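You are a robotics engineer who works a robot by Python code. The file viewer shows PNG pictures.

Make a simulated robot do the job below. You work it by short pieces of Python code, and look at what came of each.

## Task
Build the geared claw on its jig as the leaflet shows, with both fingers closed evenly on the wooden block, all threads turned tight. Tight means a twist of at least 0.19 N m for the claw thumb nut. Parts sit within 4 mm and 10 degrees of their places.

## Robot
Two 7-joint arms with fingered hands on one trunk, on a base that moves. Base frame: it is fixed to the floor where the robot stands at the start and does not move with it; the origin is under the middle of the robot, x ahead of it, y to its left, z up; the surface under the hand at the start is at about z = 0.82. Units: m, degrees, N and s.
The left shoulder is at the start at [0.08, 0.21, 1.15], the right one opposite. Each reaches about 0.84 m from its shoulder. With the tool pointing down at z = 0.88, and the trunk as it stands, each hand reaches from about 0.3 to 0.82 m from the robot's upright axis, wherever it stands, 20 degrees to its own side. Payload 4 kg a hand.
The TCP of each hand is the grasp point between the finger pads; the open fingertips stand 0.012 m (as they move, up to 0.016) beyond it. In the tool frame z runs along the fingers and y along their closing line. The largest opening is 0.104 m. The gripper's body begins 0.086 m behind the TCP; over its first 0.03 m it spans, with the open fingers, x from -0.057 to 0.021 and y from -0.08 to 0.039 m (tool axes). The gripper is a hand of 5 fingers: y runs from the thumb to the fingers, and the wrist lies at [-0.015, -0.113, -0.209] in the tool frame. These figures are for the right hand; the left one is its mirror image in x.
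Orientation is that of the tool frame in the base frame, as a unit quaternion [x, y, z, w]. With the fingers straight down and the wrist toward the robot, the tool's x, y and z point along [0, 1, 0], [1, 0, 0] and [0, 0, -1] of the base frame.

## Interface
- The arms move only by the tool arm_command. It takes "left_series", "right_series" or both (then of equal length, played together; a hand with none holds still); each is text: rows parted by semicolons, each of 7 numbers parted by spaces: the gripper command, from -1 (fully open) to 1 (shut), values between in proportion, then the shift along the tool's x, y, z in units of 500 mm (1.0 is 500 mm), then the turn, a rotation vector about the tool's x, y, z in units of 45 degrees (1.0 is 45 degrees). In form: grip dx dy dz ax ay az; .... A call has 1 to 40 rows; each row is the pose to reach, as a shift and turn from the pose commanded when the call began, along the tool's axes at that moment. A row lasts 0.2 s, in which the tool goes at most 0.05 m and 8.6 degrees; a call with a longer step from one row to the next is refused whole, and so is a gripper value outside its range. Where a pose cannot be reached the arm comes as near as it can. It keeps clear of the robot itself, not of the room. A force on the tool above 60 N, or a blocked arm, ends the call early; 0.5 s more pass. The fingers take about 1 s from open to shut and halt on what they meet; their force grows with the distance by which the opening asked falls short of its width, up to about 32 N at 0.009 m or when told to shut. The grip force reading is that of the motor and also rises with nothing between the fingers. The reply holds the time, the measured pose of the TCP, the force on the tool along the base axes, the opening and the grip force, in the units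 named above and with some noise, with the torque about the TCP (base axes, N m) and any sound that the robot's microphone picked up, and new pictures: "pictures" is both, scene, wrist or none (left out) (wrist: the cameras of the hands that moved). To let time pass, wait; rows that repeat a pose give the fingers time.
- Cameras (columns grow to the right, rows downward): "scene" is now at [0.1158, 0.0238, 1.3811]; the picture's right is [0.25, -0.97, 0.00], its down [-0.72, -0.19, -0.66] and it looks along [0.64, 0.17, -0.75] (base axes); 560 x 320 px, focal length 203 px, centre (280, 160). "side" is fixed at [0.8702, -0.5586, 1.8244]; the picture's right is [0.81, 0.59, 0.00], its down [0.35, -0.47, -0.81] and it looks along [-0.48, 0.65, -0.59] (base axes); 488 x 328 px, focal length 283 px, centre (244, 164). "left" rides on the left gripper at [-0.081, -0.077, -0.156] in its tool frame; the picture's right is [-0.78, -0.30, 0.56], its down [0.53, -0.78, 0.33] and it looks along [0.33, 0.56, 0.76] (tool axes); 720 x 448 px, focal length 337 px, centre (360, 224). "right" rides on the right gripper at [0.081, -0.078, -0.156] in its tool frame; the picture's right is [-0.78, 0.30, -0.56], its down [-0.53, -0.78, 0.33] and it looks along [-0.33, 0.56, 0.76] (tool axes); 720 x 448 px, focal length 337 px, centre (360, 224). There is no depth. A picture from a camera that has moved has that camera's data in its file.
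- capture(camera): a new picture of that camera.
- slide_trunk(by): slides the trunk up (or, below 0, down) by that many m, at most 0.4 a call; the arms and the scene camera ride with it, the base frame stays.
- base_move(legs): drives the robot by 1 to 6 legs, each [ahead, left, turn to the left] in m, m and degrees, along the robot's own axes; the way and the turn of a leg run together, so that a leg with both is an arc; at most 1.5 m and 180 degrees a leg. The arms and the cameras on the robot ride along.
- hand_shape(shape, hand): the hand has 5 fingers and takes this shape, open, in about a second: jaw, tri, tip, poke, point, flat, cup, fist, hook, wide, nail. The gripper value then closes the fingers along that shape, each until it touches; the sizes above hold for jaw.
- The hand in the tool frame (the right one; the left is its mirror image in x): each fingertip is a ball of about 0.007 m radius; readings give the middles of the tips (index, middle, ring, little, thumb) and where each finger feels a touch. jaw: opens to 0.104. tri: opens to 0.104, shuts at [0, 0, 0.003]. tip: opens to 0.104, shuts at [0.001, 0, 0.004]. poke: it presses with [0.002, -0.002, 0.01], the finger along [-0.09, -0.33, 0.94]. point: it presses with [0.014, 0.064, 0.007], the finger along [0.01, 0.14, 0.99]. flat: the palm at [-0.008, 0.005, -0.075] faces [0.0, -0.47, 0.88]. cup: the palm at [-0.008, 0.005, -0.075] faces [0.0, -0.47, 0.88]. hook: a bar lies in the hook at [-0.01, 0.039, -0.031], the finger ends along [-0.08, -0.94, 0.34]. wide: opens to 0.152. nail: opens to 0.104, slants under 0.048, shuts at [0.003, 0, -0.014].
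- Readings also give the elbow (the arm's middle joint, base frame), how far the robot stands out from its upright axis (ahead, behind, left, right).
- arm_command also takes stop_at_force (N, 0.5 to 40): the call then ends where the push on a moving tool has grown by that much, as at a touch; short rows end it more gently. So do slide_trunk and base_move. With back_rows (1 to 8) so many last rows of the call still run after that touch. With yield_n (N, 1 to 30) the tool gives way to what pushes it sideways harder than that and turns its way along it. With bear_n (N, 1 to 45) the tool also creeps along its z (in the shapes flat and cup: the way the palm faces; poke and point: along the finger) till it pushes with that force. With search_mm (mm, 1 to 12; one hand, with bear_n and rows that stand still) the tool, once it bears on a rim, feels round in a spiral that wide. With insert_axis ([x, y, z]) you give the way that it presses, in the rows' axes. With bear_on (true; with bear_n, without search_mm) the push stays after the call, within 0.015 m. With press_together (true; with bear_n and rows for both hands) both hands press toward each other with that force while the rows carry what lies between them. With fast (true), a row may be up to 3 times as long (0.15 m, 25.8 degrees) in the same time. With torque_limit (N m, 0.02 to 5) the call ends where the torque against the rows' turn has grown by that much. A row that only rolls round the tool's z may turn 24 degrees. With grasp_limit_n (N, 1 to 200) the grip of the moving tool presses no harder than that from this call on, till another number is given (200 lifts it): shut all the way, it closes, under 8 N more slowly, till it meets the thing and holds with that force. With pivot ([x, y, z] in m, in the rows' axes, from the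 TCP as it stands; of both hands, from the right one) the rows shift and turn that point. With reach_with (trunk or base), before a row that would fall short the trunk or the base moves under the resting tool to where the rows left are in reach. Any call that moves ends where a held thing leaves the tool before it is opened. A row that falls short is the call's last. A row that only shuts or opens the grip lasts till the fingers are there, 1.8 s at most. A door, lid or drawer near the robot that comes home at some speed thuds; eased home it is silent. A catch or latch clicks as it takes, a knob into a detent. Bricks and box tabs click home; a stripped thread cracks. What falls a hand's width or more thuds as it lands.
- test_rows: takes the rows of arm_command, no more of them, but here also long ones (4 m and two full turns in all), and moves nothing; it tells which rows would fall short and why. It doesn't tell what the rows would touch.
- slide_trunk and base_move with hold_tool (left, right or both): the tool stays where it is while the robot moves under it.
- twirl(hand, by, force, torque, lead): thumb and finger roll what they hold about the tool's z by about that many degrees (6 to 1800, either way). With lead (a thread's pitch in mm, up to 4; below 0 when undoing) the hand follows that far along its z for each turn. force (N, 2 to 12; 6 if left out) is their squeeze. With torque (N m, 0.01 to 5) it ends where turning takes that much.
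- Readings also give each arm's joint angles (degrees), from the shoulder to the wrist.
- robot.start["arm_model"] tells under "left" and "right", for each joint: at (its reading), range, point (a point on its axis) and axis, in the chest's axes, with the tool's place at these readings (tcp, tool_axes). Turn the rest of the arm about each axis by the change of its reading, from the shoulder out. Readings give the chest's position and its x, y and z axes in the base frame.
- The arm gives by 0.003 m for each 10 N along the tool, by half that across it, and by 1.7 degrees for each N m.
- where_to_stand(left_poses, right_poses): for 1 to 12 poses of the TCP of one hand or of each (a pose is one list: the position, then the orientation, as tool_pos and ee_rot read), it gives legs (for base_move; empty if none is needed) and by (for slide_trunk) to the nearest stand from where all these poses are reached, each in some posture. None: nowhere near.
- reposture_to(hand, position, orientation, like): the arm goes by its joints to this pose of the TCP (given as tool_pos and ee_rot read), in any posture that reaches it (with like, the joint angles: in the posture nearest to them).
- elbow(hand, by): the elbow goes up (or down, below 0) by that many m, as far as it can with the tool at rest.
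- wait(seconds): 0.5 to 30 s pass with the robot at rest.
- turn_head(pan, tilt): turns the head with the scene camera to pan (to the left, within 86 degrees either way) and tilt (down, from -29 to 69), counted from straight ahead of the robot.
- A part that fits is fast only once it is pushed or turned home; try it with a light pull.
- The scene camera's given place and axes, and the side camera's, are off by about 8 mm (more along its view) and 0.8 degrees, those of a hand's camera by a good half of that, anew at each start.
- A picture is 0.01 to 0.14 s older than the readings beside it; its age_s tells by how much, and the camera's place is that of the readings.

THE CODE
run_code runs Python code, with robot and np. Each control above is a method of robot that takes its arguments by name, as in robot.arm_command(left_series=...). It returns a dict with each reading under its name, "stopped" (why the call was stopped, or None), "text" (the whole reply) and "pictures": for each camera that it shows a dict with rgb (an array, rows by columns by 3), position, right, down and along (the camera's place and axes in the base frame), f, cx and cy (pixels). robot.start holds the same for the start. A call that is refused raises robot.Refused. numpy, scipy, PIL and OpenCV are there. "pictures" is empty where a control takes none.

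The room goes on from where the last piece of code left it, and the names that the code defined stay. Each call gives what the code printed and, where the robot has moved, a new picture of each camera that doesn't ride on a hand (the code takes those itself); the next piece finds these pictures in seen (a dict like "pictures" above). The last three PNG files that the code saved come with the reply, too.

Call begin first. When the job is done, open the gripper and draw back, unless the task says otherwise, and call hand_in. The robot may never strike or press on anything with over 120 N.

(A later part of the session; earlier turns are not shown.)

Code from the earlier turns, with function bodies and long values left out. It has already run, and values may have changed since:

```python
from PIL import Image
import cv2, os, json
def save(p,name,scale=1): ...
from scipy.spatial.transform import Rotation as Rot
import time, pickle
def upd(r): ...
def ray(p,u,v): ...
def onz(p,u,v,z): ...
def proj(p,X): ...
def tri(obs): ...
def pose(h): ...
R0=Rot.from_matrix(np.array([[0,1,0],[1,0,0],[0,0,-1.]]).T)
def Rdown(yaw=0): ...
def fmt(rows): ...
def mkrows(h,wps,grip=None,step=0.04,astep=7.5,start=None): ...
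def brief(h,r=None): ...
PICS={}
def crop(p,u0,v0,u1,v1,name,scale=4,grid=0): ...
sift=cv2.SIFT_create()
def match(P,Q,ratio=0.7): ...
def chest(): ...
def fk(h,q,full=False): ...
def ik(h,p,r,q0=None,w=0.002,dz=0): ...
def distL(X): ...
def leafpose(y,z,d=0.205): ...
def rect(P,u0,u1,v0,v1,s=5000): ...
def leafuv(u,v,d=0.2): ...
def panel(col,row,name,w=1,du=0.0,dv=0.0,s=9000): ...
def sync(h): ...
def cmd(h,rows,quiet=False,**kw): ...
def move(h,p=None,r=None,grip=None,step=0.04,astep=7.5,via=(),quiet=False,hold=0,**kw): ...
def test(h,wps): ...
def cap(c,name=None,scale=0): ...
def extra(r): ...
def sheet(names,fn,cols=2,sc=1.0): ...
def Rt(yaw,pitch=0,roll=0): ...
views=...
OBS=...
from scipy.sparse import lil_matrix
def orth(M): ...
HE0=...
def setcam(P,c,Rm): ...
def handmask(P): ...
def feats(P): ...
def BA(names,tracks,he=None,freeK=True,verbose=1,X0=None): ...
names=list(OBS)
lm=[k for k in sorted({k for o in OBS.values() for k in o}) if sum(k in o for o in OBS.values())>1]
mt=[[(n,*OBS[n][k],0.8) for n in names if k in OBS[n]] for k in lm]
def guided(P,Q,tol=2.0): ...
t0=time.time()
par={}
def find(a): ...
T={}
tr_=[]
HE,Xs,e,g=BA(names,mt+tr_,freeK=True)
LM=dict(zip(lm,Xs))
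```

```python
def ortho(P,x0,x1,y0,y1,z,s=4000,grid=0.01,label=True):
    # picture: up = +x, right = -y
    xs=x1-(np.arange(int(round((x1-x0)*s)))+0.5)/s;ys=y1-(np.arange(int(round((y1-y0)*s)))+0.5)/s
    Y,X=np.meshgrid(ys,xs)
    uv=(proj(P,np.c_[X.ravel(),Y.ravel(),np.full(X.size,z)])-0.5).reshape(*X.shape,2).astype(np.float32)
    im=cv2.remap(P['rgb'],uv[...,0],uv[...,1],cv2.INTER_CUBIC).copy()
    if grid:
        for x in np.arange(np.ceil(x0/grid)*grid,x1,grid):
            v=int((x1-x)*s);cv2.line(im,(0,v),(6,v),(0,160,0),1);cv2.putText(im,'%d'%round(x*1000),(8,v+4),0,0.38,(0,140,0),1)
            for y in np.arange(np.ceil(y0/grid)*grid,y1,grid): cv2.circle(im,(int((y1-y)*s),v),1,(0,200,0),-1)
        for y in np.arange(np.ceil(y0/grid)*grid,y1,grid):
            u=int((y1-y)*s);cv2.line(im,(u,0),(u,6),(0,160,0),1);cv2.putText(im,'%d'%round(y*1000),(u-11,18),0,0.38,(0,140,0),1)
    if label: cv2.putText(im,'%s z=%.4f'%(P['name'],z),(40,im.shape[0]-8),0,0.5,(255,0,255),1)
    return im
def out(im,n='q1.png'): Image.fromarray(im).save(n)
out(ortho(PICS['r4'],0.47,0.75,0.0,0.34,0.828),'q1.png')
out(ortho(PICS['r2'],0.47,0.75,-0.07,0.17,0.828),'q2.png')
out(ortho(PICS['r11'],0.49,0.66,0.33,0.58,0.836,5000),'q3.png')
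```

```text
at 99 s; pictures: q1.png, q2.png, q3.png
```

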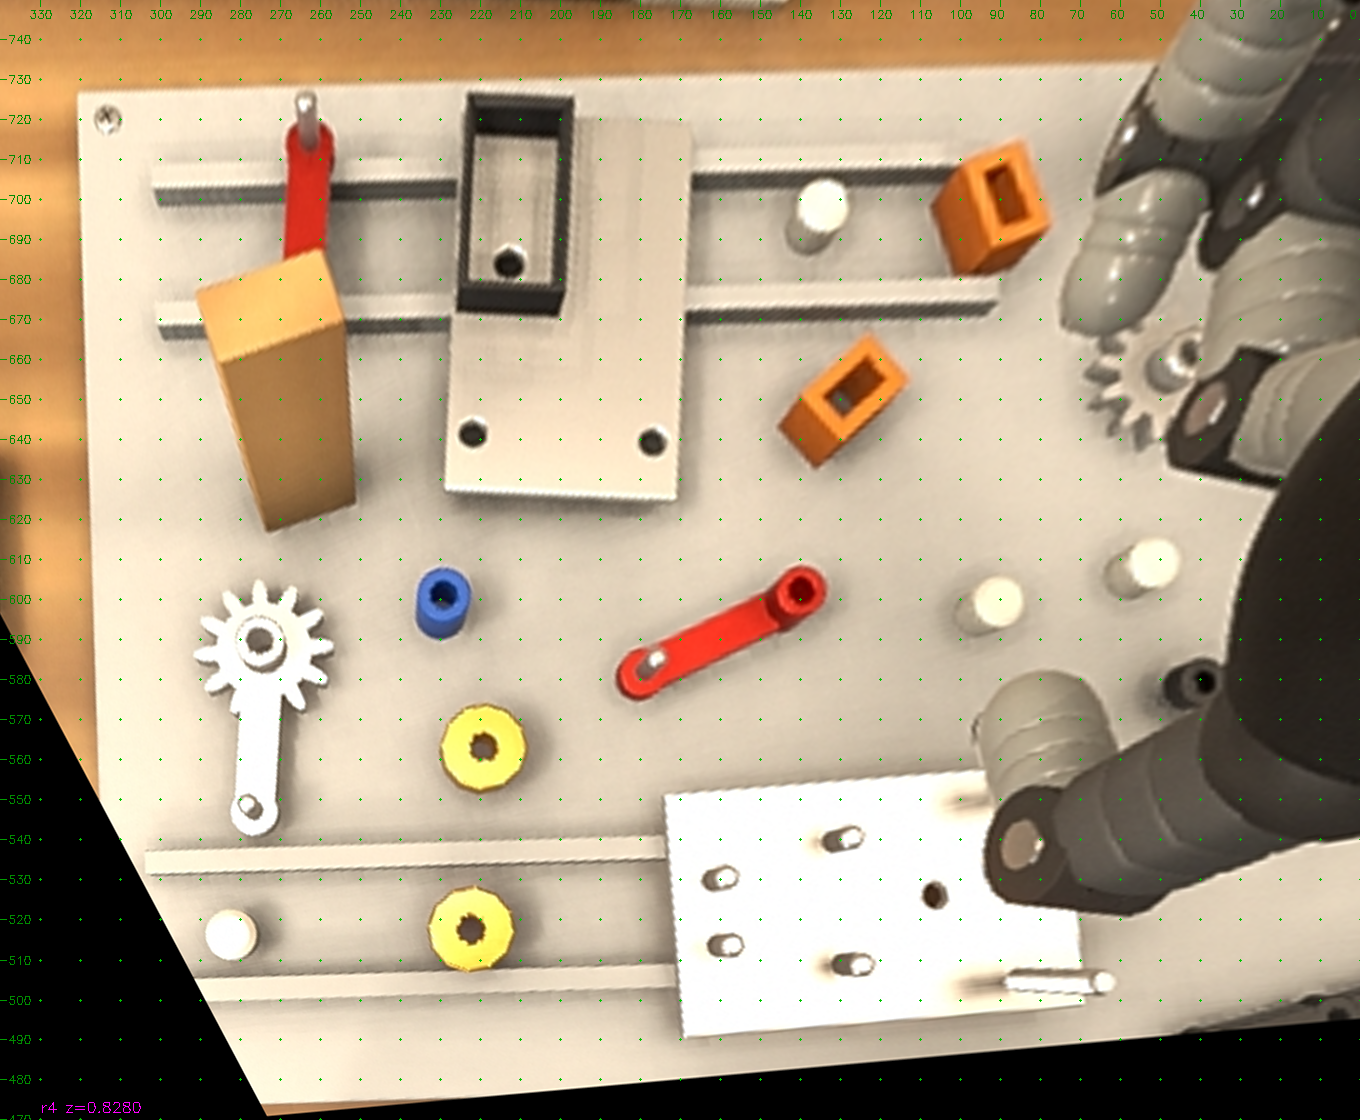

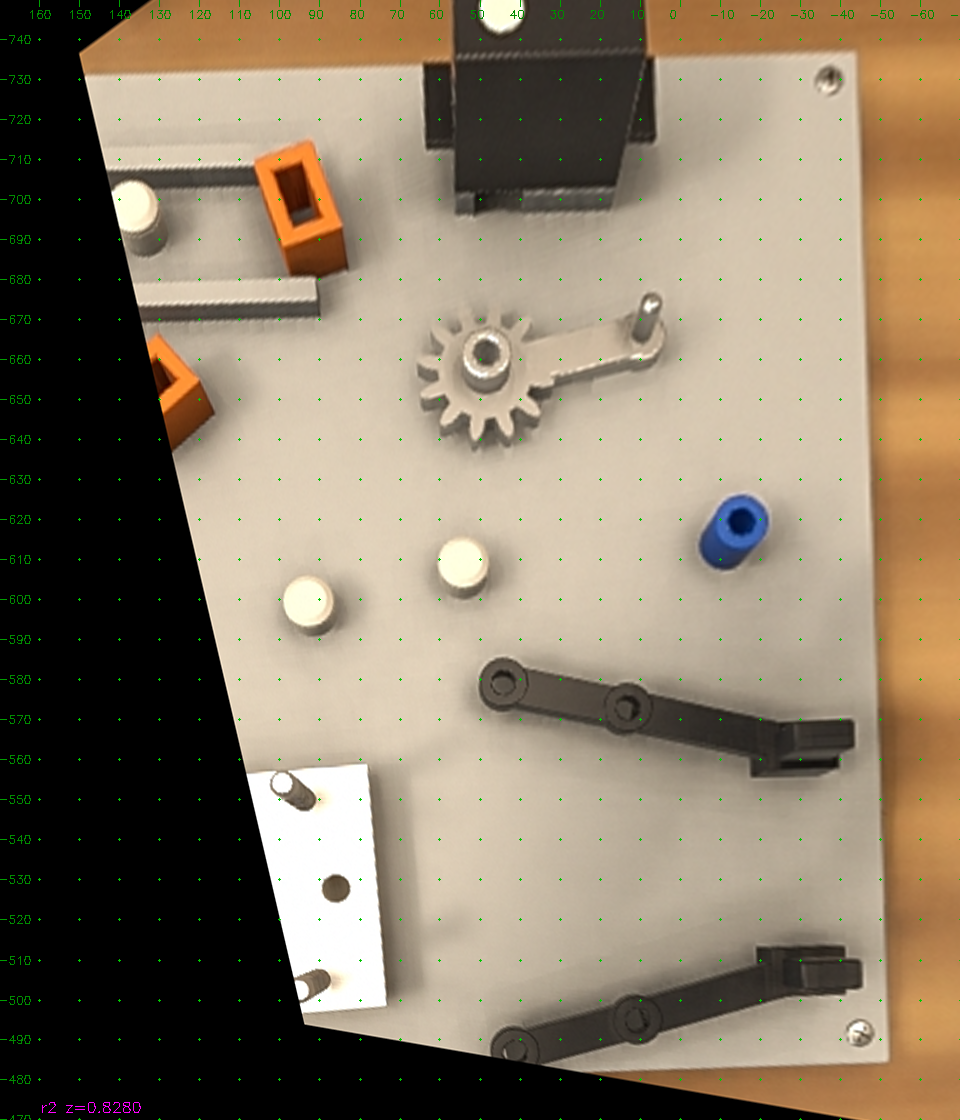

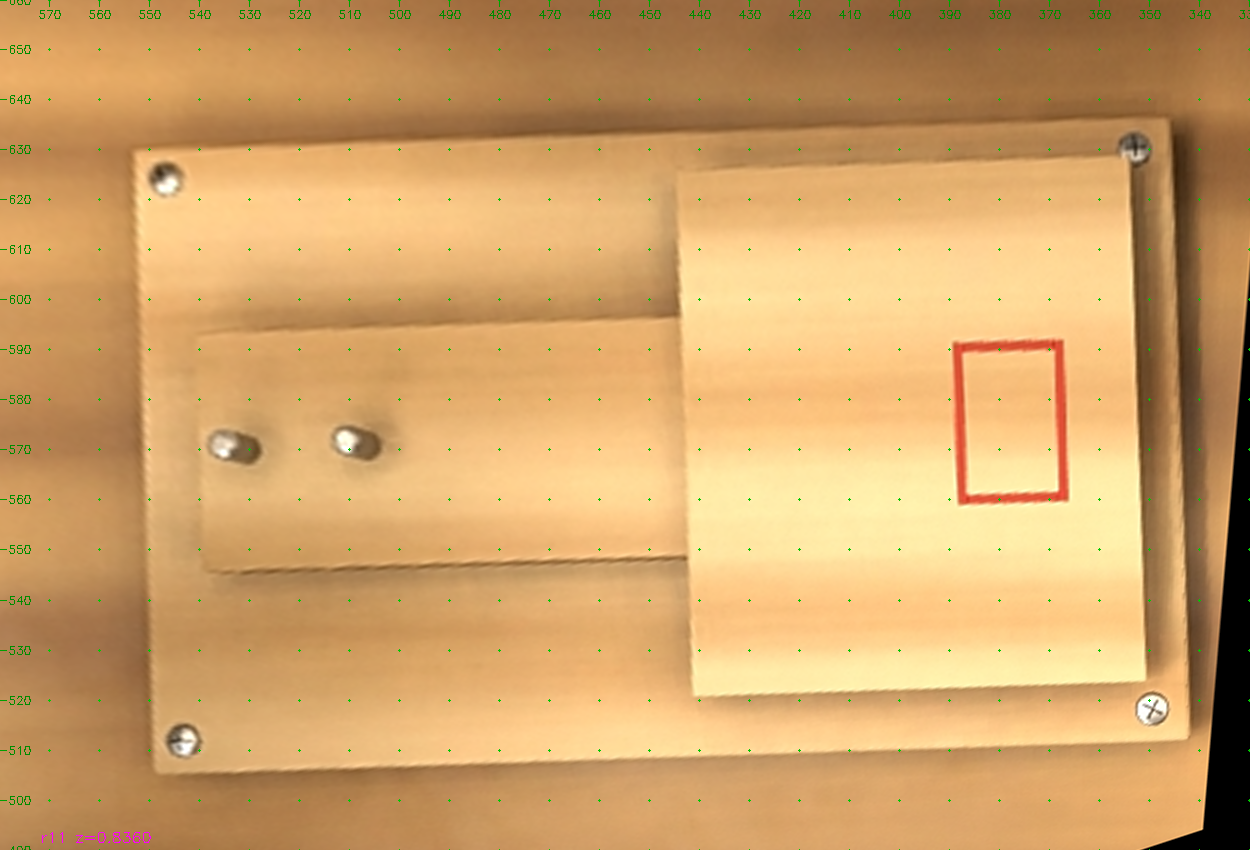

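```python
lib3=r'''
import scipy.sparse as sp
from scipy.ndimage import map_coordinates
def rectp(x0,x1,y0,y1): return np.array([[x0,y0],[x1,y0],[x1,y1],[x0,y1]],float)
def rot2(a): a=np.radians(a);return np.array([[np.cos(a),-np.sin(a)],[np.sin(a),np.cos(a)]])
def PR(poly,z0,z1,e='tbv',**k): return dict(k='pr',poly=np.array(poly,float),z0=z0,z1=z1,e=e,**k)
def CY(x,y,r,z0,z1,e='tbv',**k): return dict(k='cy',c=np.array([x,y],float),r=r,z0=z0,z1=z1,e=e,**k)
def CI(x,y,r,z,**k): return dict(k='ci',c=np.array([x,y],float),r=r,z=z,**k)
def LN(poly,z,closed=True,**k): return dict(k='ln',poly=np.array(poly,float),z=z,closed=closed,**k)
SHAPE={};DIM={};OBJ={}
class Ob:
    def __init__(s,name,typ,x,y,z,yaw,rx=0,ry=0,step=1.0):
        s.name=name;s.typ=typ;s.v=dict(x=x,y=y,z=z,yaw=yaw,rx=rx,ry=ry);s.step=step;s.n={};s.held=None;OBJ[name]=s
    def T(s,P=None):
        v=s.v;Rm=(Rot.from_rotvec(np.radians([v['rx'],v['ry'],0]))*Rot.from_euler('z',v['yaw'],degrees=True)).as_matrix()
        return np.array([v['x'],v['y'],v['z']]),Rm
    def w(s,*p):
        t,Rm=s.T();return Rm@np.array(p,float)+t
    def shapes(s): return SHAPE[s.typ](DIM[s.typ])
    def __repr__(s): return s.name+' '+' '.join('%s=%.2f'%kv for kv in s.v.items())
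    def edges(s,cam):
        t,Rm=s.T();c=Rm.T@(cam-t);PT=[];TG=[];VS=[];ID=[]
        def nn(key,L):
            if key not in s.n: s.n[key]=max(2,int(L/s.step))
            return s.n[key]
        def seg(key,a,b,vis):
            L=np.linalg.norm(b-a);n=nn(key,L);m=min(0.8,0.25*L)/max(L,1e-6);u=np.linspace(m,1-m,n)[:,None]
            PT.append(a+(b-a)*u);TG.append(np.tile((b-a)/max(L,1e-9),(n,1)));VS.append(np.full(n,vis));ID.append(np.full(n,key[0]))
        def circ(key,cc,r,z,face):
            n=max(12,nn(key,2*np.pi*r*max(1,s.step)));a=np.arange(n)*2*np.pi/n;d=np.c_[np.cos(a),np.sin(a)];p=np.c_[cc+r*d,np.full(n,z)]
            PT.append(p);TG.append(np.c_[-d[:,1],d[:,0],np.zeros(n)]);ID.append(np.full(n,key[0]))
            fr=((c-p)[:,:2]*d).sum(1)
            VS.append(fr>0 if face==1 else fr<0 if face==-1 else np.ones(n,bool))
        for i,h in enumerate(s.shapes()):
            if h['k']=='pr':
                q=h['poly'];m=len(q);fr=[]
                for j in range(m):
                    a,b=q[j],q[(j+1)%m];fr.append((b-a)[1]*(c[0]-a[0])-(b-a)[0]*(c[1]-a[1])>0)
                for j in range(m):
                    a,b=q[j],q[(j+1)%m]
                    if j in h.get('skip',()): continue
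                    if 't' in h['e']: seg((i,j,0),np.r_[a,h['z1']],np.r_[b,h['z1']],True)
                    if 'b' in h['e']: seg((i,j,1),np.r_[a,h['z0']],np.r_[b,h['z0']],fr[j])
                    if 'v' in h['e']: seg((i,j,2),np.r_[a,h['z0']],np.r_[a,h['z1']],fr[j] or fr[j-1])
            elif h['k']=='cy':
                if 't' in h['e']: circ((i,0),h['c'],h['r'],h['z1'],0)
                if 'T' in h['e']: circ((i,0),h['c'],h['r'],h['z1'],-1)
                if 'b' in h['e']: circ((i,1),h['c'],h['r'],h['z0'],1)
                if 'v' in h['e']:
                    d=c[:2]-h['c'];L=np.linalg.norm(d);a0=np.arctan2(d[1],d[0]);da=np.arccos(min(1,h['r']/L))
                    for k,a in enumerate((a0+da,a0-da)):
                        p=h['c']+h['r']*np.array([np.cos(a),np.sin(a)]);seg((i,2+k),np.r_[p,h['z0']],np.r_[p,h['z1']],L/abs(c[2]-h['z1'])*(h['z1']-h['z0'])>2)
            elif h['k']=='ci': circ((i,0),h['c'],h['r'],h['z'],h.get('face',0))
            elif h['k']=='ln':
                q=h['poly'];m=len(q)
                for j in range(m if h['closed'] else m-1): seg((i,j),np.r_[q[j],h['z']],np.r_[q[(j+1)%m],h['z']],True)
        return np.vstack(PT)@Rm.T+t,np.vstack(TG)@Rm.T,np.concatenate(VS),np.concatenate(ID)
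    def occl(s,X,cam,own=None,grow=0.0):
        t,Rm=s.T();Y=(X-t)@Rm;c=Rm.T@(cam-t);D=c-Y;o=np.zeros(len(X),bool)
        for i,h in enumerate(s.shapes()):
            if h['k'] not in('pr','cy'): continue
            if h['k']=='cy':
                a=np.arange(16)*np.pi/8;N=np.c_[np.cos(a),np.sin(a)];b=N@h['c']+h['r']
            else:
                q=h['poly'];e=np.roll(q,-1,0)-q;N=np.c_[e[:,1],-e[:,0]];N/=np.linalg.norm(N,axis=1)[:,None];b=(N*q).sum(1)
            N=np.vstack([np.c_[N,np.zeros(len(N))],[0,0,1],[0,0,-1]]);b=np.r_[b+grow+0.02,h['z1']-0.15,-h['z0']-0.15]
            num=b-Y@N.T;den=D@N.T
            with np.errstate(divide='ignore',invalid='ignore'): tt=num/den
            lo=np.where(den<0,tt,-np.inf).max(1);hi=np.where(den>0,tt,np.inf).min(1)
            hit=(np.maximum(lo,0)<np.minimum(hi,1))
            # a top edge lying inside the flush top of another solid of the same part is no edge
            if own is not None:
                hit|=(num[:,:-2].min(1)>0.3)&(np.abs(Y[:,2]-h['z1'])<0.2)&h.get('flush',False)
                hit&=(own!=i)
            o|=hit
        return o
def camR(P): return np.array([P['right'],P['down'],P['along']]).T
def pmm(P,X): return proj(P,np.asarray(X)/1000)
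def visible(o,P,occ=(),usemask=True):
    cam=P['position']*1000;X,T,V,I=o.edges(cam)
    uv=pmm(P,X);V=V&(((X-cam)@P['along'])>20)&(uv[:,0]>4)&(uv[:,0]<716)&(uv[:,1]>4)&(uv[:,1]<444)
    k=np.where(V)[0]
    if usemask:
        m=P['mask'] if 'mask' in P else handmask(P);k=k[m[uv[k,1].astype(int),uv[k,0].astype(int)]>0]
    k=k[~o.occl(X[k],cam,I[k])]
    for q in occ:
        if q is not o and len(k): k=k[~q.occl(X[k],cam,grow=0.5)]
    return X,T,I,uv,k
def measure(o,P,rng=3,occ=(),thr=6,usemask=True):
    X,T,I,uv,k=visible(o,P,occ,usemask)
    if len(k)==0: return k,np.zeros((0,2)),np.zeros((0,2)),np.zeros(0)
    if 'fl' not in P: P['fl']=cv2.GaussianBlur(P['rgb'].astype(np.float32),(0,0),0.5)
    t=pmm(P,X[k]+T[k]*0.1)-uv[k];t/=np.linalg.norm(t,axis=1)[:,None]+1e-12;n=np.c_[-t[:,1],t[:,0]]
    s=np.arange(-rng-1,rng+1.01,0.25);pr=0
    for dt in(-0.8,0,0.8):
        q=(uv[k][:,None]+n[:,None]*s[None,:,None]+t[:,None]*dt-0.5).astype(np.float32)
        pr=pr+cv2.remap(P['fl'],q[...,0],q[...,1],cv2.INTER_CUBIC)/3
    g=np.sqrt(((pr[:,4:]-pr[:,:-4])**2).mean(2));s=s[2:-2]
    pk=(g[:,1:-1]>=g[:,:-2])&(g[:,1:-1]>g[:,2:])
    sc=np.where(pk,np.sqrt(g[:,1:-1])*np.exp(-0.5*(s[1:-1]/(0.8*rng))**2),0);j=sc.argmax(1)+1;r=np.arange(len(k))
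    a,b,c=g[r,j-1],g[r,j],g[r,j+1];d=s[j]+0.25*0.5*(a-c)/np.minimum(a-2*b+c,-1e-6)
    ok=(sc.max(1)>0)&(b>thr)&(np.abs(d)<=rng)
    return k[ok],(uv[k]+n*d[:,None])[ok],n[ok],np.minimum(1,b[ok]/25)
def getp(f): return (DIM[f[0]] if isinstance(f[0],str) else f[0].v)[f[1]]
def setp(f,v): (DIM[f[0]] if isinstance(f[0],str) else f[0].v)[f[1]]=float(v)
def fit(objs,pics,free,rngs=(4,3,2,1.5,1.5),occ=(),prior=3.0,verbose=1,usemask=True,sig=None,thr=6):
    """free: list of (Ob, pose key) or (type name, dim key); the cameras stay"""
    x0=np.array([getp(f) for f in free]);pr=np.array([(sig or {}).get(f[1],prior*(3 if f[1]=='yaw' else 1)) for f in free])
    for rng in rngs:
        Ms=[(o,P,*measure(o,P,rng,list(occ)+list(objs),thr,usemask)) for o in objs for P in pics];Ms=[m for m in Ms if len(m[2])>2]
        if not Ms: print('nothing seen');return
        def res(m): return ((pmm(m[1],m[0].edges(m[1]['position']*1000)[0][m[2]])-m[3])*m[4]).sum(1)
        es=[res(m) for m in Ms];e=np.concatenate(es);J=np.zeros((len(e),len(free)));x=np.array([getp(f) for f in free])
        for i,f in enumerate(free):
            setp(f,x[i]+0.01);J[:,i]=np.concatenate([(res(m)-e0)/0.01 if(m[0] is f[0] or m[0].typ==f[0]) else e0*0 for m,e0 in zip(Ms,es)]);setp(f,x[i])
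        w0=np.concatenate([m[5] for m in Ms]);dx=np.zeros(len(x))
        for it in range(8):
            ee=e+J@dx;w=w0/(1+(ee/max(0.5,rng/3))**2)/0.8**2
            H=J.T@(J*w[:,None])+np.diag(1/pr**2);dx=-np.linalg.solve(H,J.T@(w*e)+(x-x0)/pr**2)
        for f,v in zip(free,x+dx): setp(f,v)
    ee=e+J@dx;sd=np.sqrt(np.diag(np.linalg.inv(H)))
    if verbose: print('n=%d med=%.2f | '%(len(e),np.median(np.abs(ee)))+' '.join('%s.%s=%.2f(%.2f)'%(f[0] if isinstance(f[0],str) else f[0].name,f[1],getp(f),s) for f,s in zip(free,sd)))
    return len(e),np.median(np.abs(ee))
def pf(o,keys='x y yaw'): return [(o,k) for k in keys.split()]
def overlay(P,objs,box=None,scale=4,occ=(),pad=14,size=None,usemask=False,draw=True,col=(0,255,0)):
    if box is None:
        uv=np.vstack([pmm(P,o.edges(P['position']*1000)[0]) for o in objs]);box=[uv[:,0].min()-pad,uv[:,1].min()-pad,uv[:,0].max()+pad,uv[:,1].max()+pad]
    u0,v0,u1,v1=box
    if size: 
        scale=min(size[0]/(u1-u0),size[1]/(v1-v0));u0=(u0+u1)/2-size[0]/scale/2;v0=(v0+v1)/2-size[1]/scale/2;W,H=size
    else: W,H=int((u1-u0)*scale),int((v1-v0)*scale)
    im=cv2.warpAffine(P['rgb'],np.array([[1/scale,0,u0+0.5/scale-0.5],[0,1/scale,v0+0.5/scale-0.5]]),(W,H),flags=cv2.INTER_CUBIC|cv2.WARP_INVERSE_MAP)
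    if draw:
      for o in objs:
        X,T,I,uv,k=visible(o,P,list(occ)+list(objs),usemask)
        for u,v in uv[k]: cv2.circle(im,(int(((u-u0)*scale-0.5)*8),int(((v-v0)*scale-0.5)*8)),7,col,-1,cv2.LINE_AA,3)
    cv2.putText(im,'%s (%.0f,%.0f) x%.2f'%(P['name'],u0,v0,scale),(4,14),0,0.45,(255,0,255),1)
    return im
def tile(ims,cols,fn='q1.png'):
    ims=list(ims)
    while len(ims)%cols: ims.append(ims[0]*0)
    out(np.vstack([np.hstack(ims[i:i+cols]) for i in range(0,len(ims),cols)]),fn)
def seenby(o,pics,frac=0.5,n=8):
    L=[]
    for P in pics:
        X,T,I,uv,k=visible(o,P);X2,_,_,_,k2=visible(o,P,usemask=False)
        L.append((len(k),np.linalg.norm(P['position']*1000-X.mean(0)),P))
    m=max(l[0] for l in L);return [l[2] for l in sorted([l for l in L if l[0]>frac*m],key=lambda l:l[1])[:n]]
'''
exec(lib3)
DIM['jig']=dict(x0=-27,x1=186,w=64,nx0=-10,nw=24,zn=6.5,wx0=88,wx1=177,ww=52,zw=9.5,rx0=142,rx1=163.5,rw=16,rl=1.5,p2=24.3,pr=3,ph=13,sx0=-20,sx1=179.6,sy=57.8,sr=3.3,sz=0.7,t=8)
def jigshape(d):
    S=[PR(rectp(d['x0'],d['x1'],-d['w'],d['w']),-d['t'],0,'t'),PR(rectp(d['nx0'],d['wx0'],-d['nw'],d['nw']),0,d['zn'],'t',skip=(1,)),PR(rectp(d['wx0'],d['wx1'],-d['ww'],d['ww']),0,d['zw'],'t'),
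       LN(rectp(d['rx0'],d['rx1'],-d['rw'],d['rw']),d['zw']),LN(rectp(d['rx0']+d['rl'],d['rx1']-d['rl'],-d['rw']+d['rl'],d['rw']-d['rl']),d['zw'])]
    S+=[CY(x,0,d['pr'],d['zn'],d['ph'],'bv') for x in(0,d['p2'])]
    S+=[CI(x,y,d['sr'],d['sz']) for x in(d['sx0'],d['sx1']) for y in(-d['sy'],d['sy'])]
    return S
SHAPE['jig']=jigshape
jig=Ob('jig','jig',569.9,530.4,828.3,-88.2,step=1.5)
DIM['tray']=dict(l=183.5,w=127.5,si=7,sr=3.3,sz=0.7,rz=5,rw=3,a0=-167,a1=46,b0=-165,b1=47,ya1=-100,ya2=-67,yb1=67,yb2=100,t=2)
def trayshape(d):
    S=[PR(rectp(-d['l'],d['l'],-d['w'],d['w']),-d['t'],0,'t')]
    S+=[PR(rectp(d['a0'],d['a1'],d[k]-d['rw'],d[k]+d['rw']),0,d['rz'],'tb') for k in('ya1','ya2')]
    S+=[PR(rectp(d['b0'],d['b1'],d[k]-d['rw'],d[k]+d['rw']),0,d['rz'],'tb') for k in('yb1','yb2')]
    S+=[CI(a*(d['l']-d['si']),b*(d['w']-d['si']),d['sr'],d['sz']) for a in(-1,1) for b in(-1,1)]
    return S
SHAPE['tray']=trayshape
tray=Ob('tray','tray',608.5,134.2,823,-88.2,step=2)
ALL=[PICS[n] for n in names]
tile([overlay(PICS[n],[jig,tray],(0,0,720,448),1.1) for n in('r4','r7','r12','l5')],2)
```

```text
at 99 s; pictures: q1.png
```

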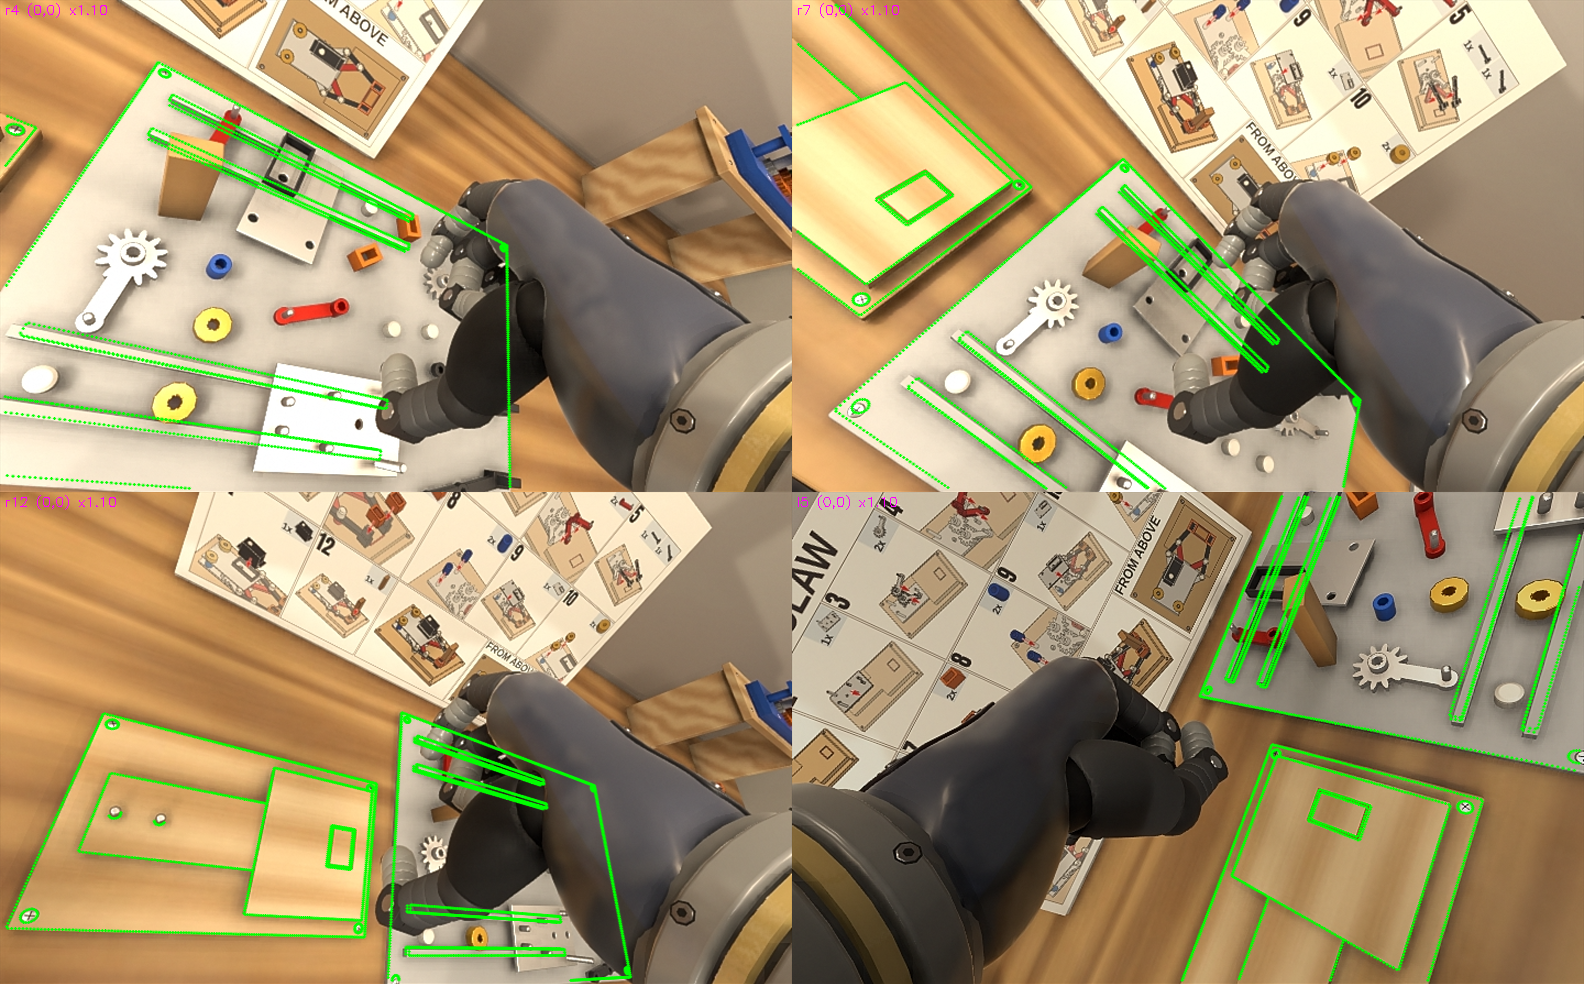

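```python
def zoom(P,X,half=30,size=(400,400),objs=(),**k):
    P=PICS[P] if isinstance(P,str) else P
    X=np.array(X,float);uv=pmm(P,X);d=X-P['position']*1000;h=half*P['f']/(d@P['along'])
    return overlay(P,list(objs),(uv[0]-h,uv[1]-h,uv[0]+h,uv[1]+h),size=size,**k)
tile([zoom(n,(575,275,828),36,(520,520)) for n in('l4','l8','r4')]+[zoom(n,(660,32,828),36,(520,520)) for n in('r0','r1','r2')],3,'q1.png')
tile([zoom(n,(570,5,828),50,(520,520)) for n in('r1','r2','r3')]+[zoom(n,(710,35,835),36,(520,520)) for n in('r0','r2','l8')],3,'q2.png')
tile([zoom(n,(690,262,832),34,(520,520)) for n in('r5','l4','l5')]+[zoom(n,(522,125,832),60,(520,520)) for n in('r3','l8','r12')],3,'q3.png')
```

```text
at 99 s; pictures: q1.png, q2.png, q3.png
```

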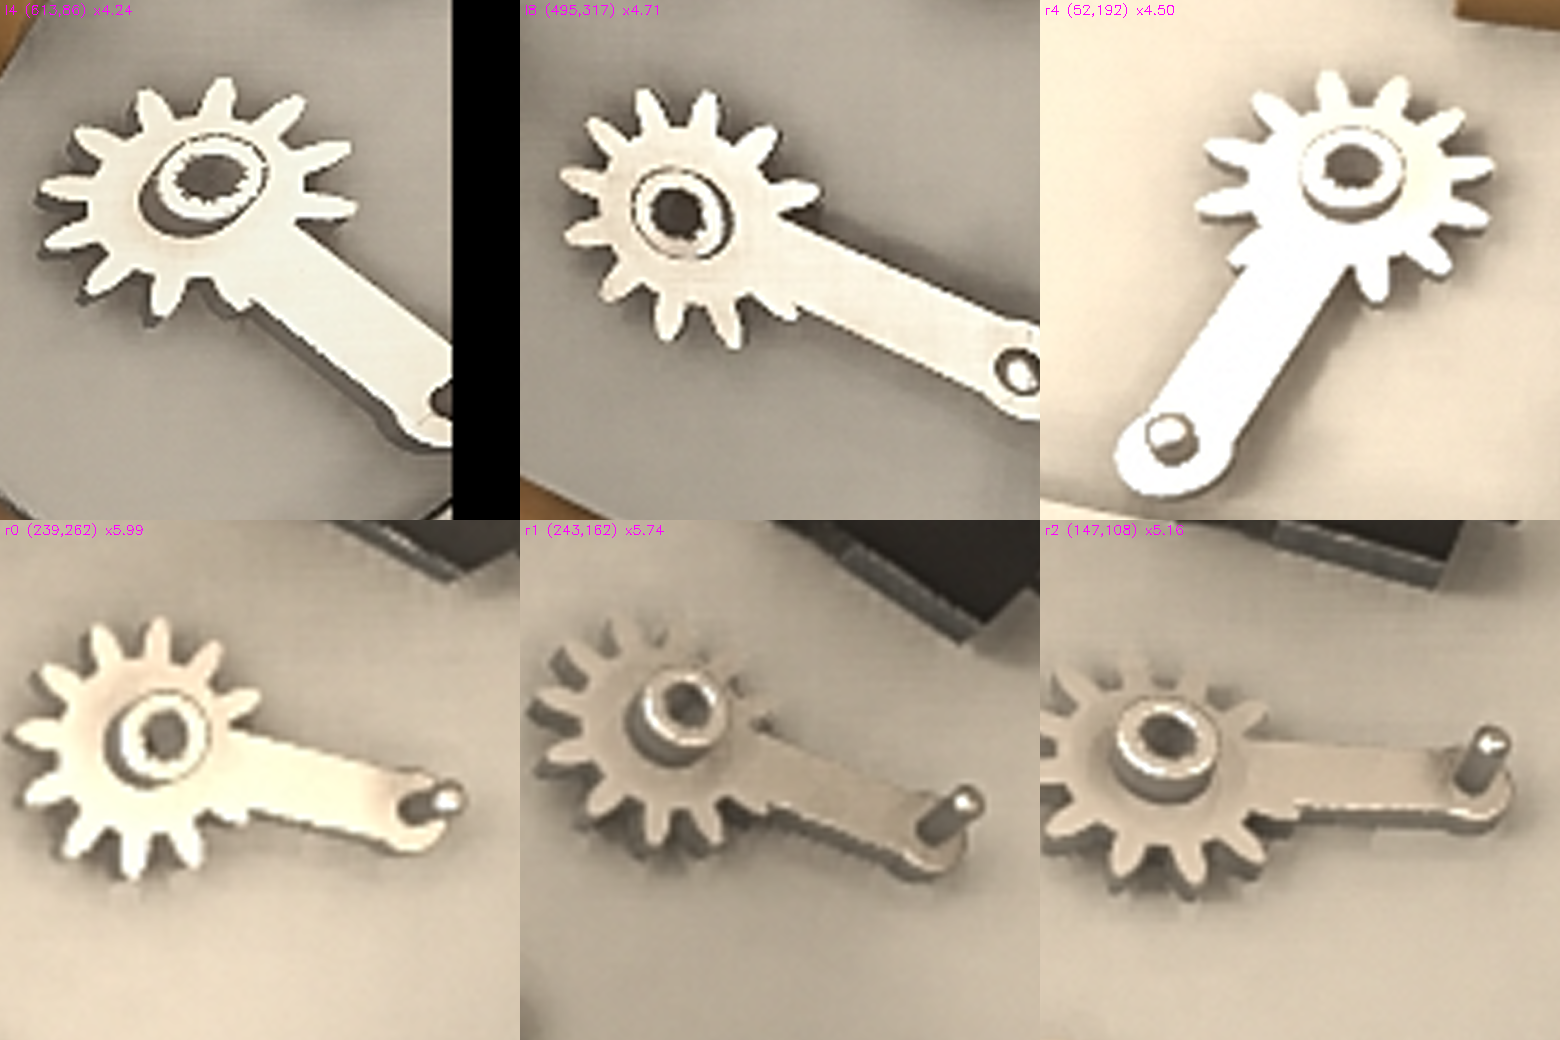

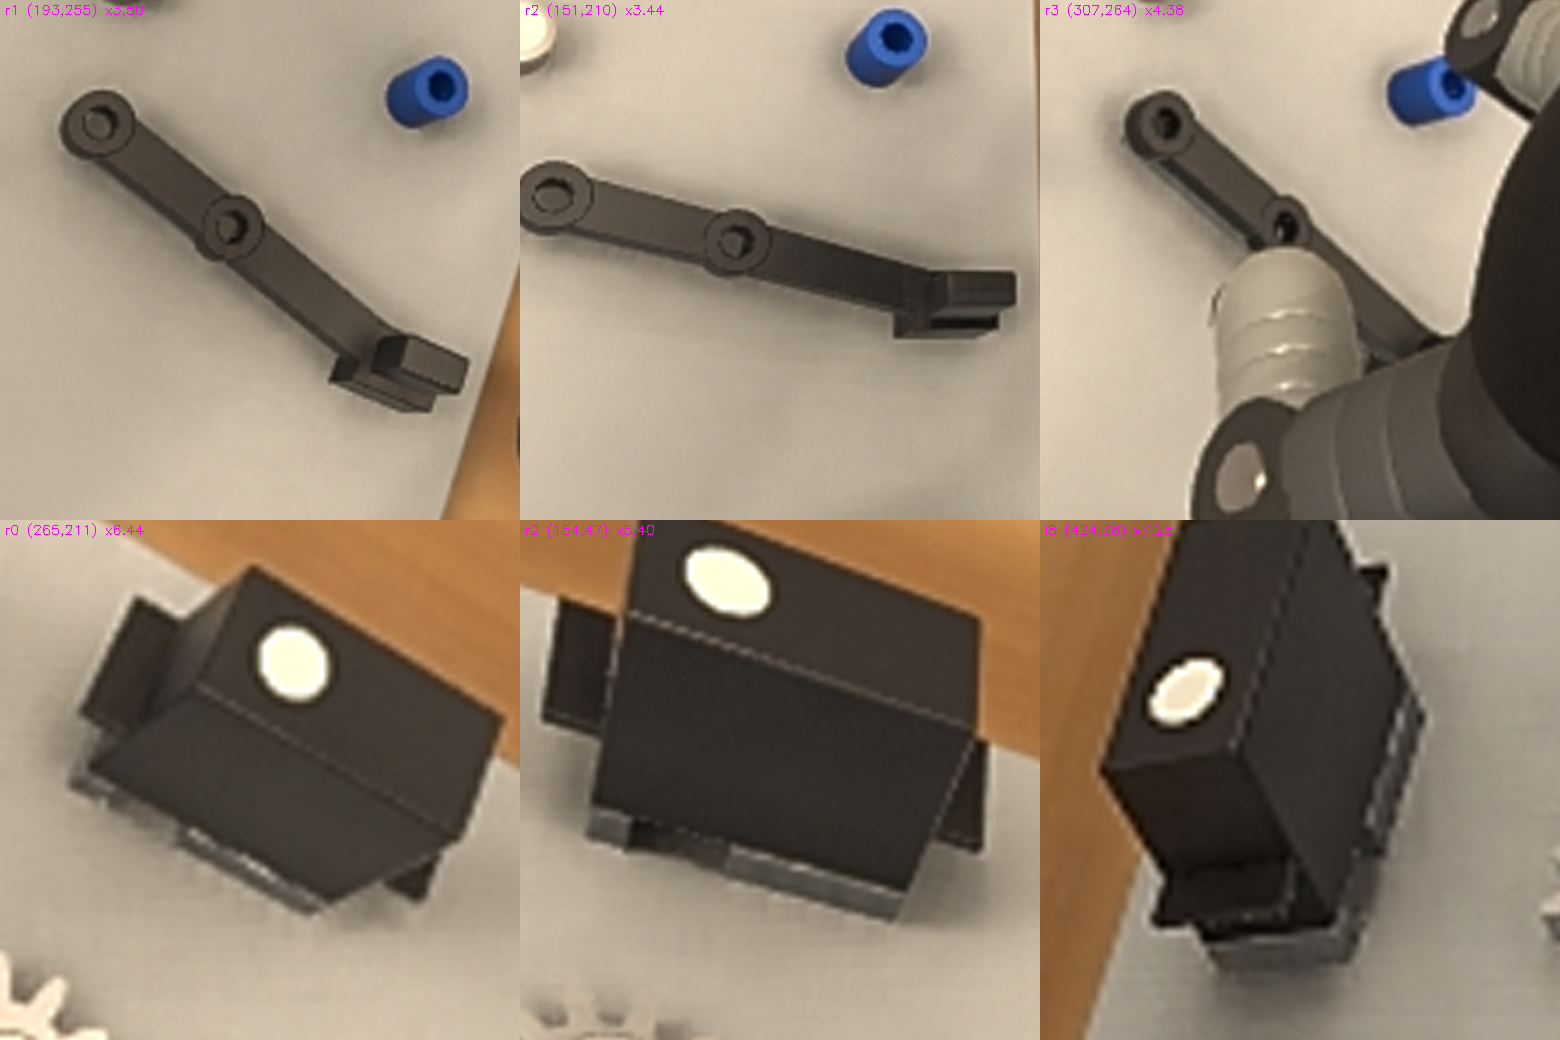

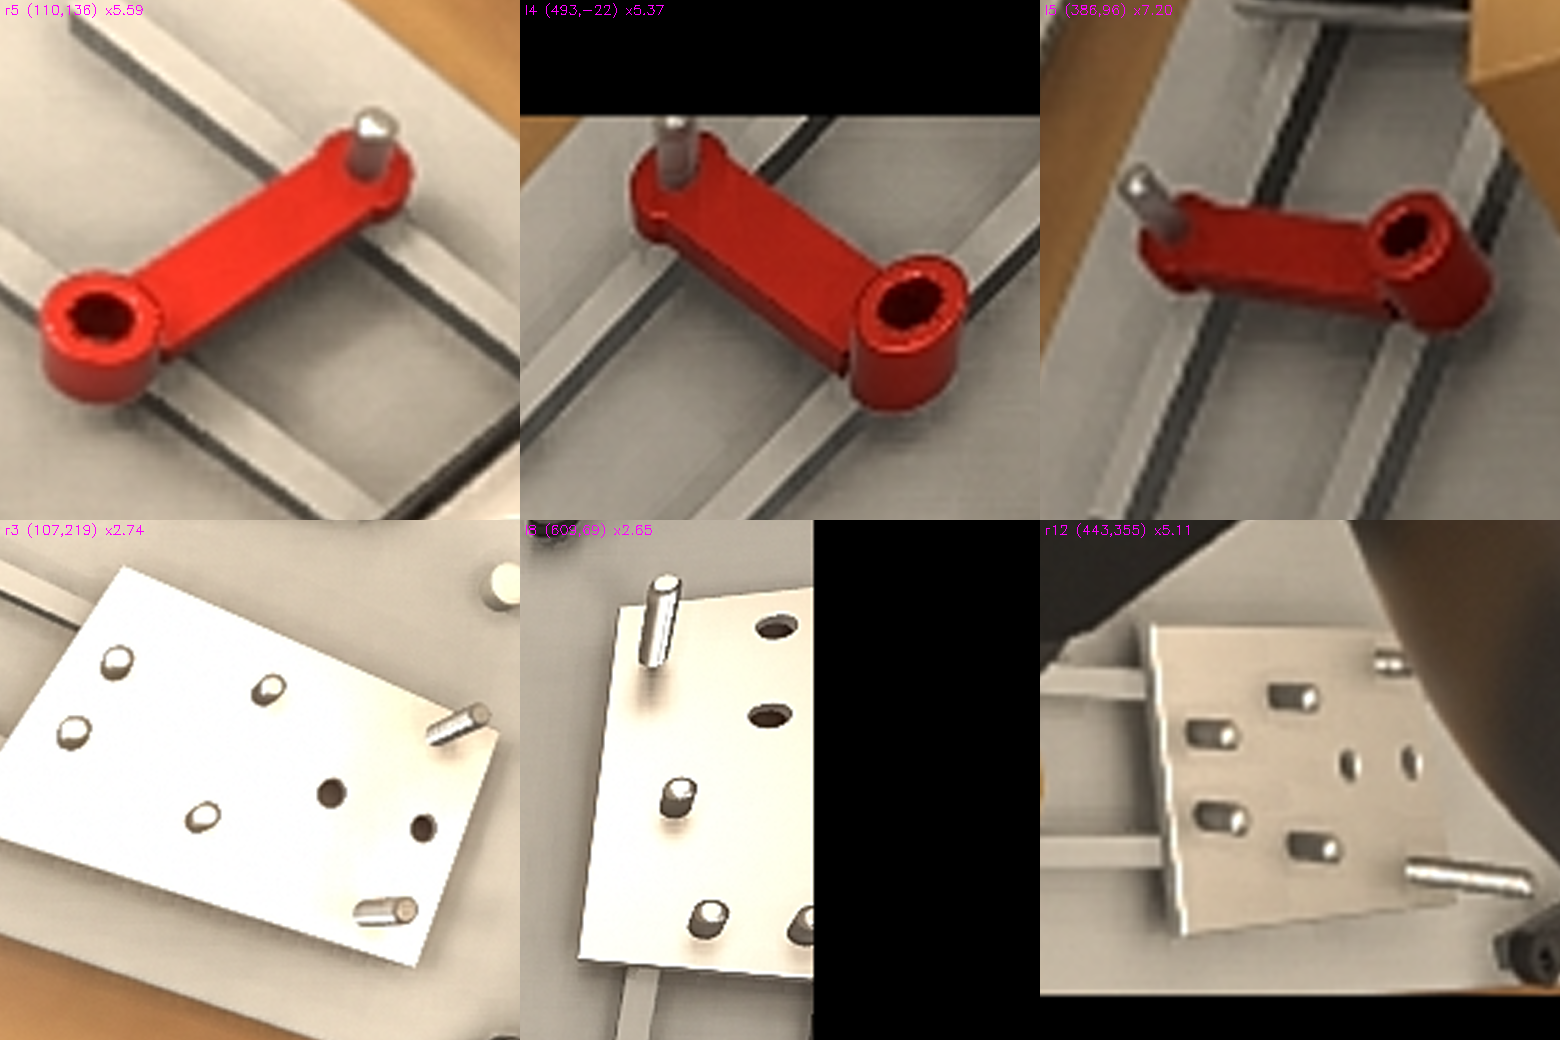

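```python
lib4=r'''
def plateshape(d):
    t=d['t'];S=[PR(rectp(d['x0'],d['x1'],-d['w'],d['w']),0,t),CI(0,0,d['hr'],t),CI(d['h2'],0,d['hr'],t)]
    for s in(-1,1): S+=[CY(d['sx'],s*d['sy'],d['sr'],t,d['sh'],'bvT'),CY(d['gx'],s*d['gy'],d['pr'],t,d['ph'],'bvT'),CY(d['lx'],s*d['ly'],d['pr'],t,d['ph'],'bvT')]
    return S
def gearshape(d):
    t=d['t'];S=[CY(0,0,d['hr'],t,d['hh']),CI(0,0,d['ir'],d['hh']),PR(rectp(8,d['L'],-d['w'],d['w']),0,t,'tb',skip=(1,3),flush=True),CY(d['L'],0,d['er'],0,t,'tb',flush=True),CY(d['L'],0,d['pr'],t,d['ph'],'bvT'),CY(0,0,d['rr'],0,t,'t',flush=True)]
    for i in range(12):
        q=np.array([[d['rr']-1,-d['w0']],[d['rm'],-d['w1']],[d['ro'],-d['w2']],[d['ro'],d['w2']],[d['rm'],d['w1']],[d['rr']-1,d['w0']]])@rot2(d['ph0']+30*i).T
        S.append(PR(q,0,t,'t',skip=(5,),flush=True))
    return S
def linkshape(d):
    t=d['t'];return [CY(0,0,d['hr'],0,d['hh']),CI(0,0,d['ir'],d['hh']),PR(rectp(3,d['L'],-d['w'],d['w']),0,t,'tb',skip=(1,3),flush=True),CY(d['L'],0,d['er'],0,t,'tb',flush=True),CY(d['L'],0,d['pr'],t,d['ph'],'bvT')]
def fingshape(s):
  def f(d):
    t=d['t'];R_=rot2(s*d['a']);c=np.array([d['cx'],s*d['cy']])
    return [CY(0,0,d['er'],0,t,'tb'),CI(0,0,d['ir'],t),CY(d['L'],0,d['er'],0,t,'tb'),CI(d['L'],0,d['ir'],t),PR(rectp(3,d['L']-3,-d['w'],d['w']),0,t,'tb',skip=(1,3)),PR(rectp(d['L']+3,d['cx']-6,-d['w'],d['w']),0,t,'tb',skip=(1,3)),
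      PR(rectp(-d['bl'],d['bl'],-d['bw'],d['bw'])@R_.T+c,d['bz0'],d['bz1']),PR(rectp(-d['tl'],d['tl'],-d['tw'],d['tw'])@R_.T+c,d['bz1'],d['tz'])]
  return f
def capshape(d): return [CY(0,0,d['r'],0,d['h'],'bvT')]
def tubeshape(d): return [CY(0,0,d['r'],0,d['h']),CI(0,0,d['ir'],d['h'])]
def padshape(d): return [PR(rectp(-d['l'],d['l'],-d['w'],d['w']),0,d['h']),LN(rectp(-d['il'],d['il'],-d['iw'],d['iw']),d['h'])]
def covershape(d):
    t=d['t'];S=[PR(rectp(d['x0'],d['x1'],-d['w'],d['w']),0,t),CI(0,-d['sy'],d['hr'],t),CI(0,d['sy'],d['hr'],t),CI(d['gx'],d['gy'],d['gr'],t)]
    a,b,c,e,k,h=d['fx0'],d['fx1'],d['fy0'],d['fy1'],d['fk'],d['fh']
    S+=[PR(rectp(a,a+k,c,e),t,h,''),PR(rectp(b-k,b,c,e),t,h,''),PR(rectp(a,b,c,c+k),t,h,''),PR(rectp(a,b,e-k,e),t,h,''),LN(rectp(a,b,c,e),h),LN(rectp(a+k,b-k,c+k,e-k),h),LN(rectp(a-.05,b+.05,c-.05,e+.05),t+0.05),LN(rectp(a+k+.05,b-k-.05,c+k+.05,e-k-.05),t+0.05)]
    return S
def servoshape(d): return [PR(rectp(d['x0'],d['x1'],-d['w'],d['w']),0,d['h']),CI(0,0,d['r'],d['h']),PR(rectp(d['x0']-d['e'],d['x0'],-d['ew'],d['ew']),d['ez']-d['et'],d['ez'],'tb',skip=(1,)),PR(rectp(d['x1'],d['x1']+d['e'],-d['ew'],d['ew']),d['ez']-d['et'],d['ez'],'tb',skip=(3,))]
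def blockshape(d): return [PR(rectp(-d['l'],d['l'],-d['w'],d['w']),0,d['h'])]
SHAPE.update(plate=plateshape,gear=gearshape,link=linkshape,fingP=fingshape(1),fingM=fingshape(-1),cap=capshape,spacer=tubeshape,nut=tubeshape,pad=padshape,cover=covershape,servo=servoshape,block=blockshape)
'''
exec(lib4)
DIM['plate']=dict(t=3,x0=-9,x1=86,w=29.5,hr=3.2,h2=24,sx=7,sy=22,sr=2.6,sh=26,gx=46,gy=15,lx=76,ly=8,pr=3,ph=10)
DIM['gear']=dict(t=4,hr=6,hh=10,ir=3.2,L=42,w=5,er=6,pr=2.5,ph=15,rr=11.8,rm=15,ro=17.3,w0=1.9,w1=1.7,w2=0.8,ph0=7.5)
DIM['link']=dict(t=4,hr=6.3,hh=11,ir=3.2,L=43,w=5,er=6,pr=2.5,ph=15)
DIM['fingP']=DIM['fingM']=dict(t=4,er=6,ir=2.8,L=31.5,w=4.5,a=12,cx=74,cy=0,bl=10,bw=5.5,bz0=0,bz1=6,tl=7,tw=3.3,tz=18)
DIM['cap']=dict(r=6,h=9);DIM['spacer']=dict(r=6.3,ir=3.2,h=12);DIM['nut']=dict(r=10.5,ir=3,h=7)
DIM['pad']=dict(l=10.5,w=7,h=13,il=7,iw=3.3)
DIM['cover']=dict(t=3,x0=-14,x1=79,w=29,sy=22,hr=3.3,gx=42,gy=15,gr=3.5,fx0=30,fx1=76,fy0=2,fy1=28,fk=2.5,fh=11)
DIM['servo']=dict(x0=-10,x1=30,w=10,h=28,r=4.3,e=6,ew=10,ez=10,et=2)
DIM['block']=dict(l=12.5,w=7.5,h=55)
plate=Ob('plate','plate',528,86,828,94.3)
g1=Ob('g1','gear',588.5,275,823,177.5);g2=Ob('g2','gear',656.5,48.5,823,-77.5)
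k1=Ob('k1','link',598.5,142.5,823,115);k2=Ob('k2','link',666,265,828,-2)
f1=Ob('f1','fingP',579,44.3,823,-101.3);f2=Ob('f2','fingM',487,41.5,823,-76)
caps=[Ob('c%d'%i,'cap',*(LM['C%d'%i][:2]*1000),823,0) for i in(1,2,3,4)]
s1=Ob('s1','spacer',597.5,230,823,0);s2=Ob('s2','spacer',615.5,-12.5,823,0)
n1=Ob('n1','nut',562.5,219,823,0);n2=Ob('n2','nut',517.5,222,823,0)
d1=Ob('d1','pad',648,132,823,-42);d2=Ob('d2','pad',693,93,823,20)
cover=Ob('cover','cover',638.5,200,828,-2)
servo=Ob('servo','servo',712,46,829,-88)
block=Ob('block','block',626,264,823,-70)
PARTS=[plate,g1,g2,k1,k2,f1,f2,*caps,s1,s2,n1,n2,d1,d2,cover,servo,block]
print(fit([jig],ALL,pf(jig,'x y z yaw')+[('jig',k) for k in DIM['jig'] if k not in('t','ph')],occ=PARTS))
out(overlay(PICS['r4'],PARTS,(0,40,480,448),3.2),'q1.png');out(overlay(PICS['r2'],PARTS,(0,20,340,448),3),'q2.png')
```

```text
n=9820 med=0.15 | jig.x=569.87(0.02) jig.y=530.15(0.09) jig.z=827.47(0.04) jig.yaw=-88.19(0.01) jig.x0=-26.92(0.09) jig.x1=187.33(0.09) jig.w=64.56(0.01) jig.nx0=-9.80(0.10) jig.nw=23.77(0.02) jig.zn=8.89(0.07) jig.wx0=88.32(0.09) jig.wx1=177.57(0.09) jig.ww=51.74(0.02) jig.zw=12.36(0.05) jig.rx0=141.66(0.09) jig.rx1=163.50(0.09) jig.rw=15.93(0.03) jig.rl=1.89(0.04) jig.p2=23.97(0.12) jig.pr=2.80(0.04) jig.sx0=-20.09(0.10) jig.sx1=179.64(0.10) jig.sy=58.21(0.04) jig.sr=3.14(0.02) jig.sz=1.24(0.10)
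(9820, np.float64(0.14878971842707064))
at 99 s; pictures: q1.png, q2.png
```

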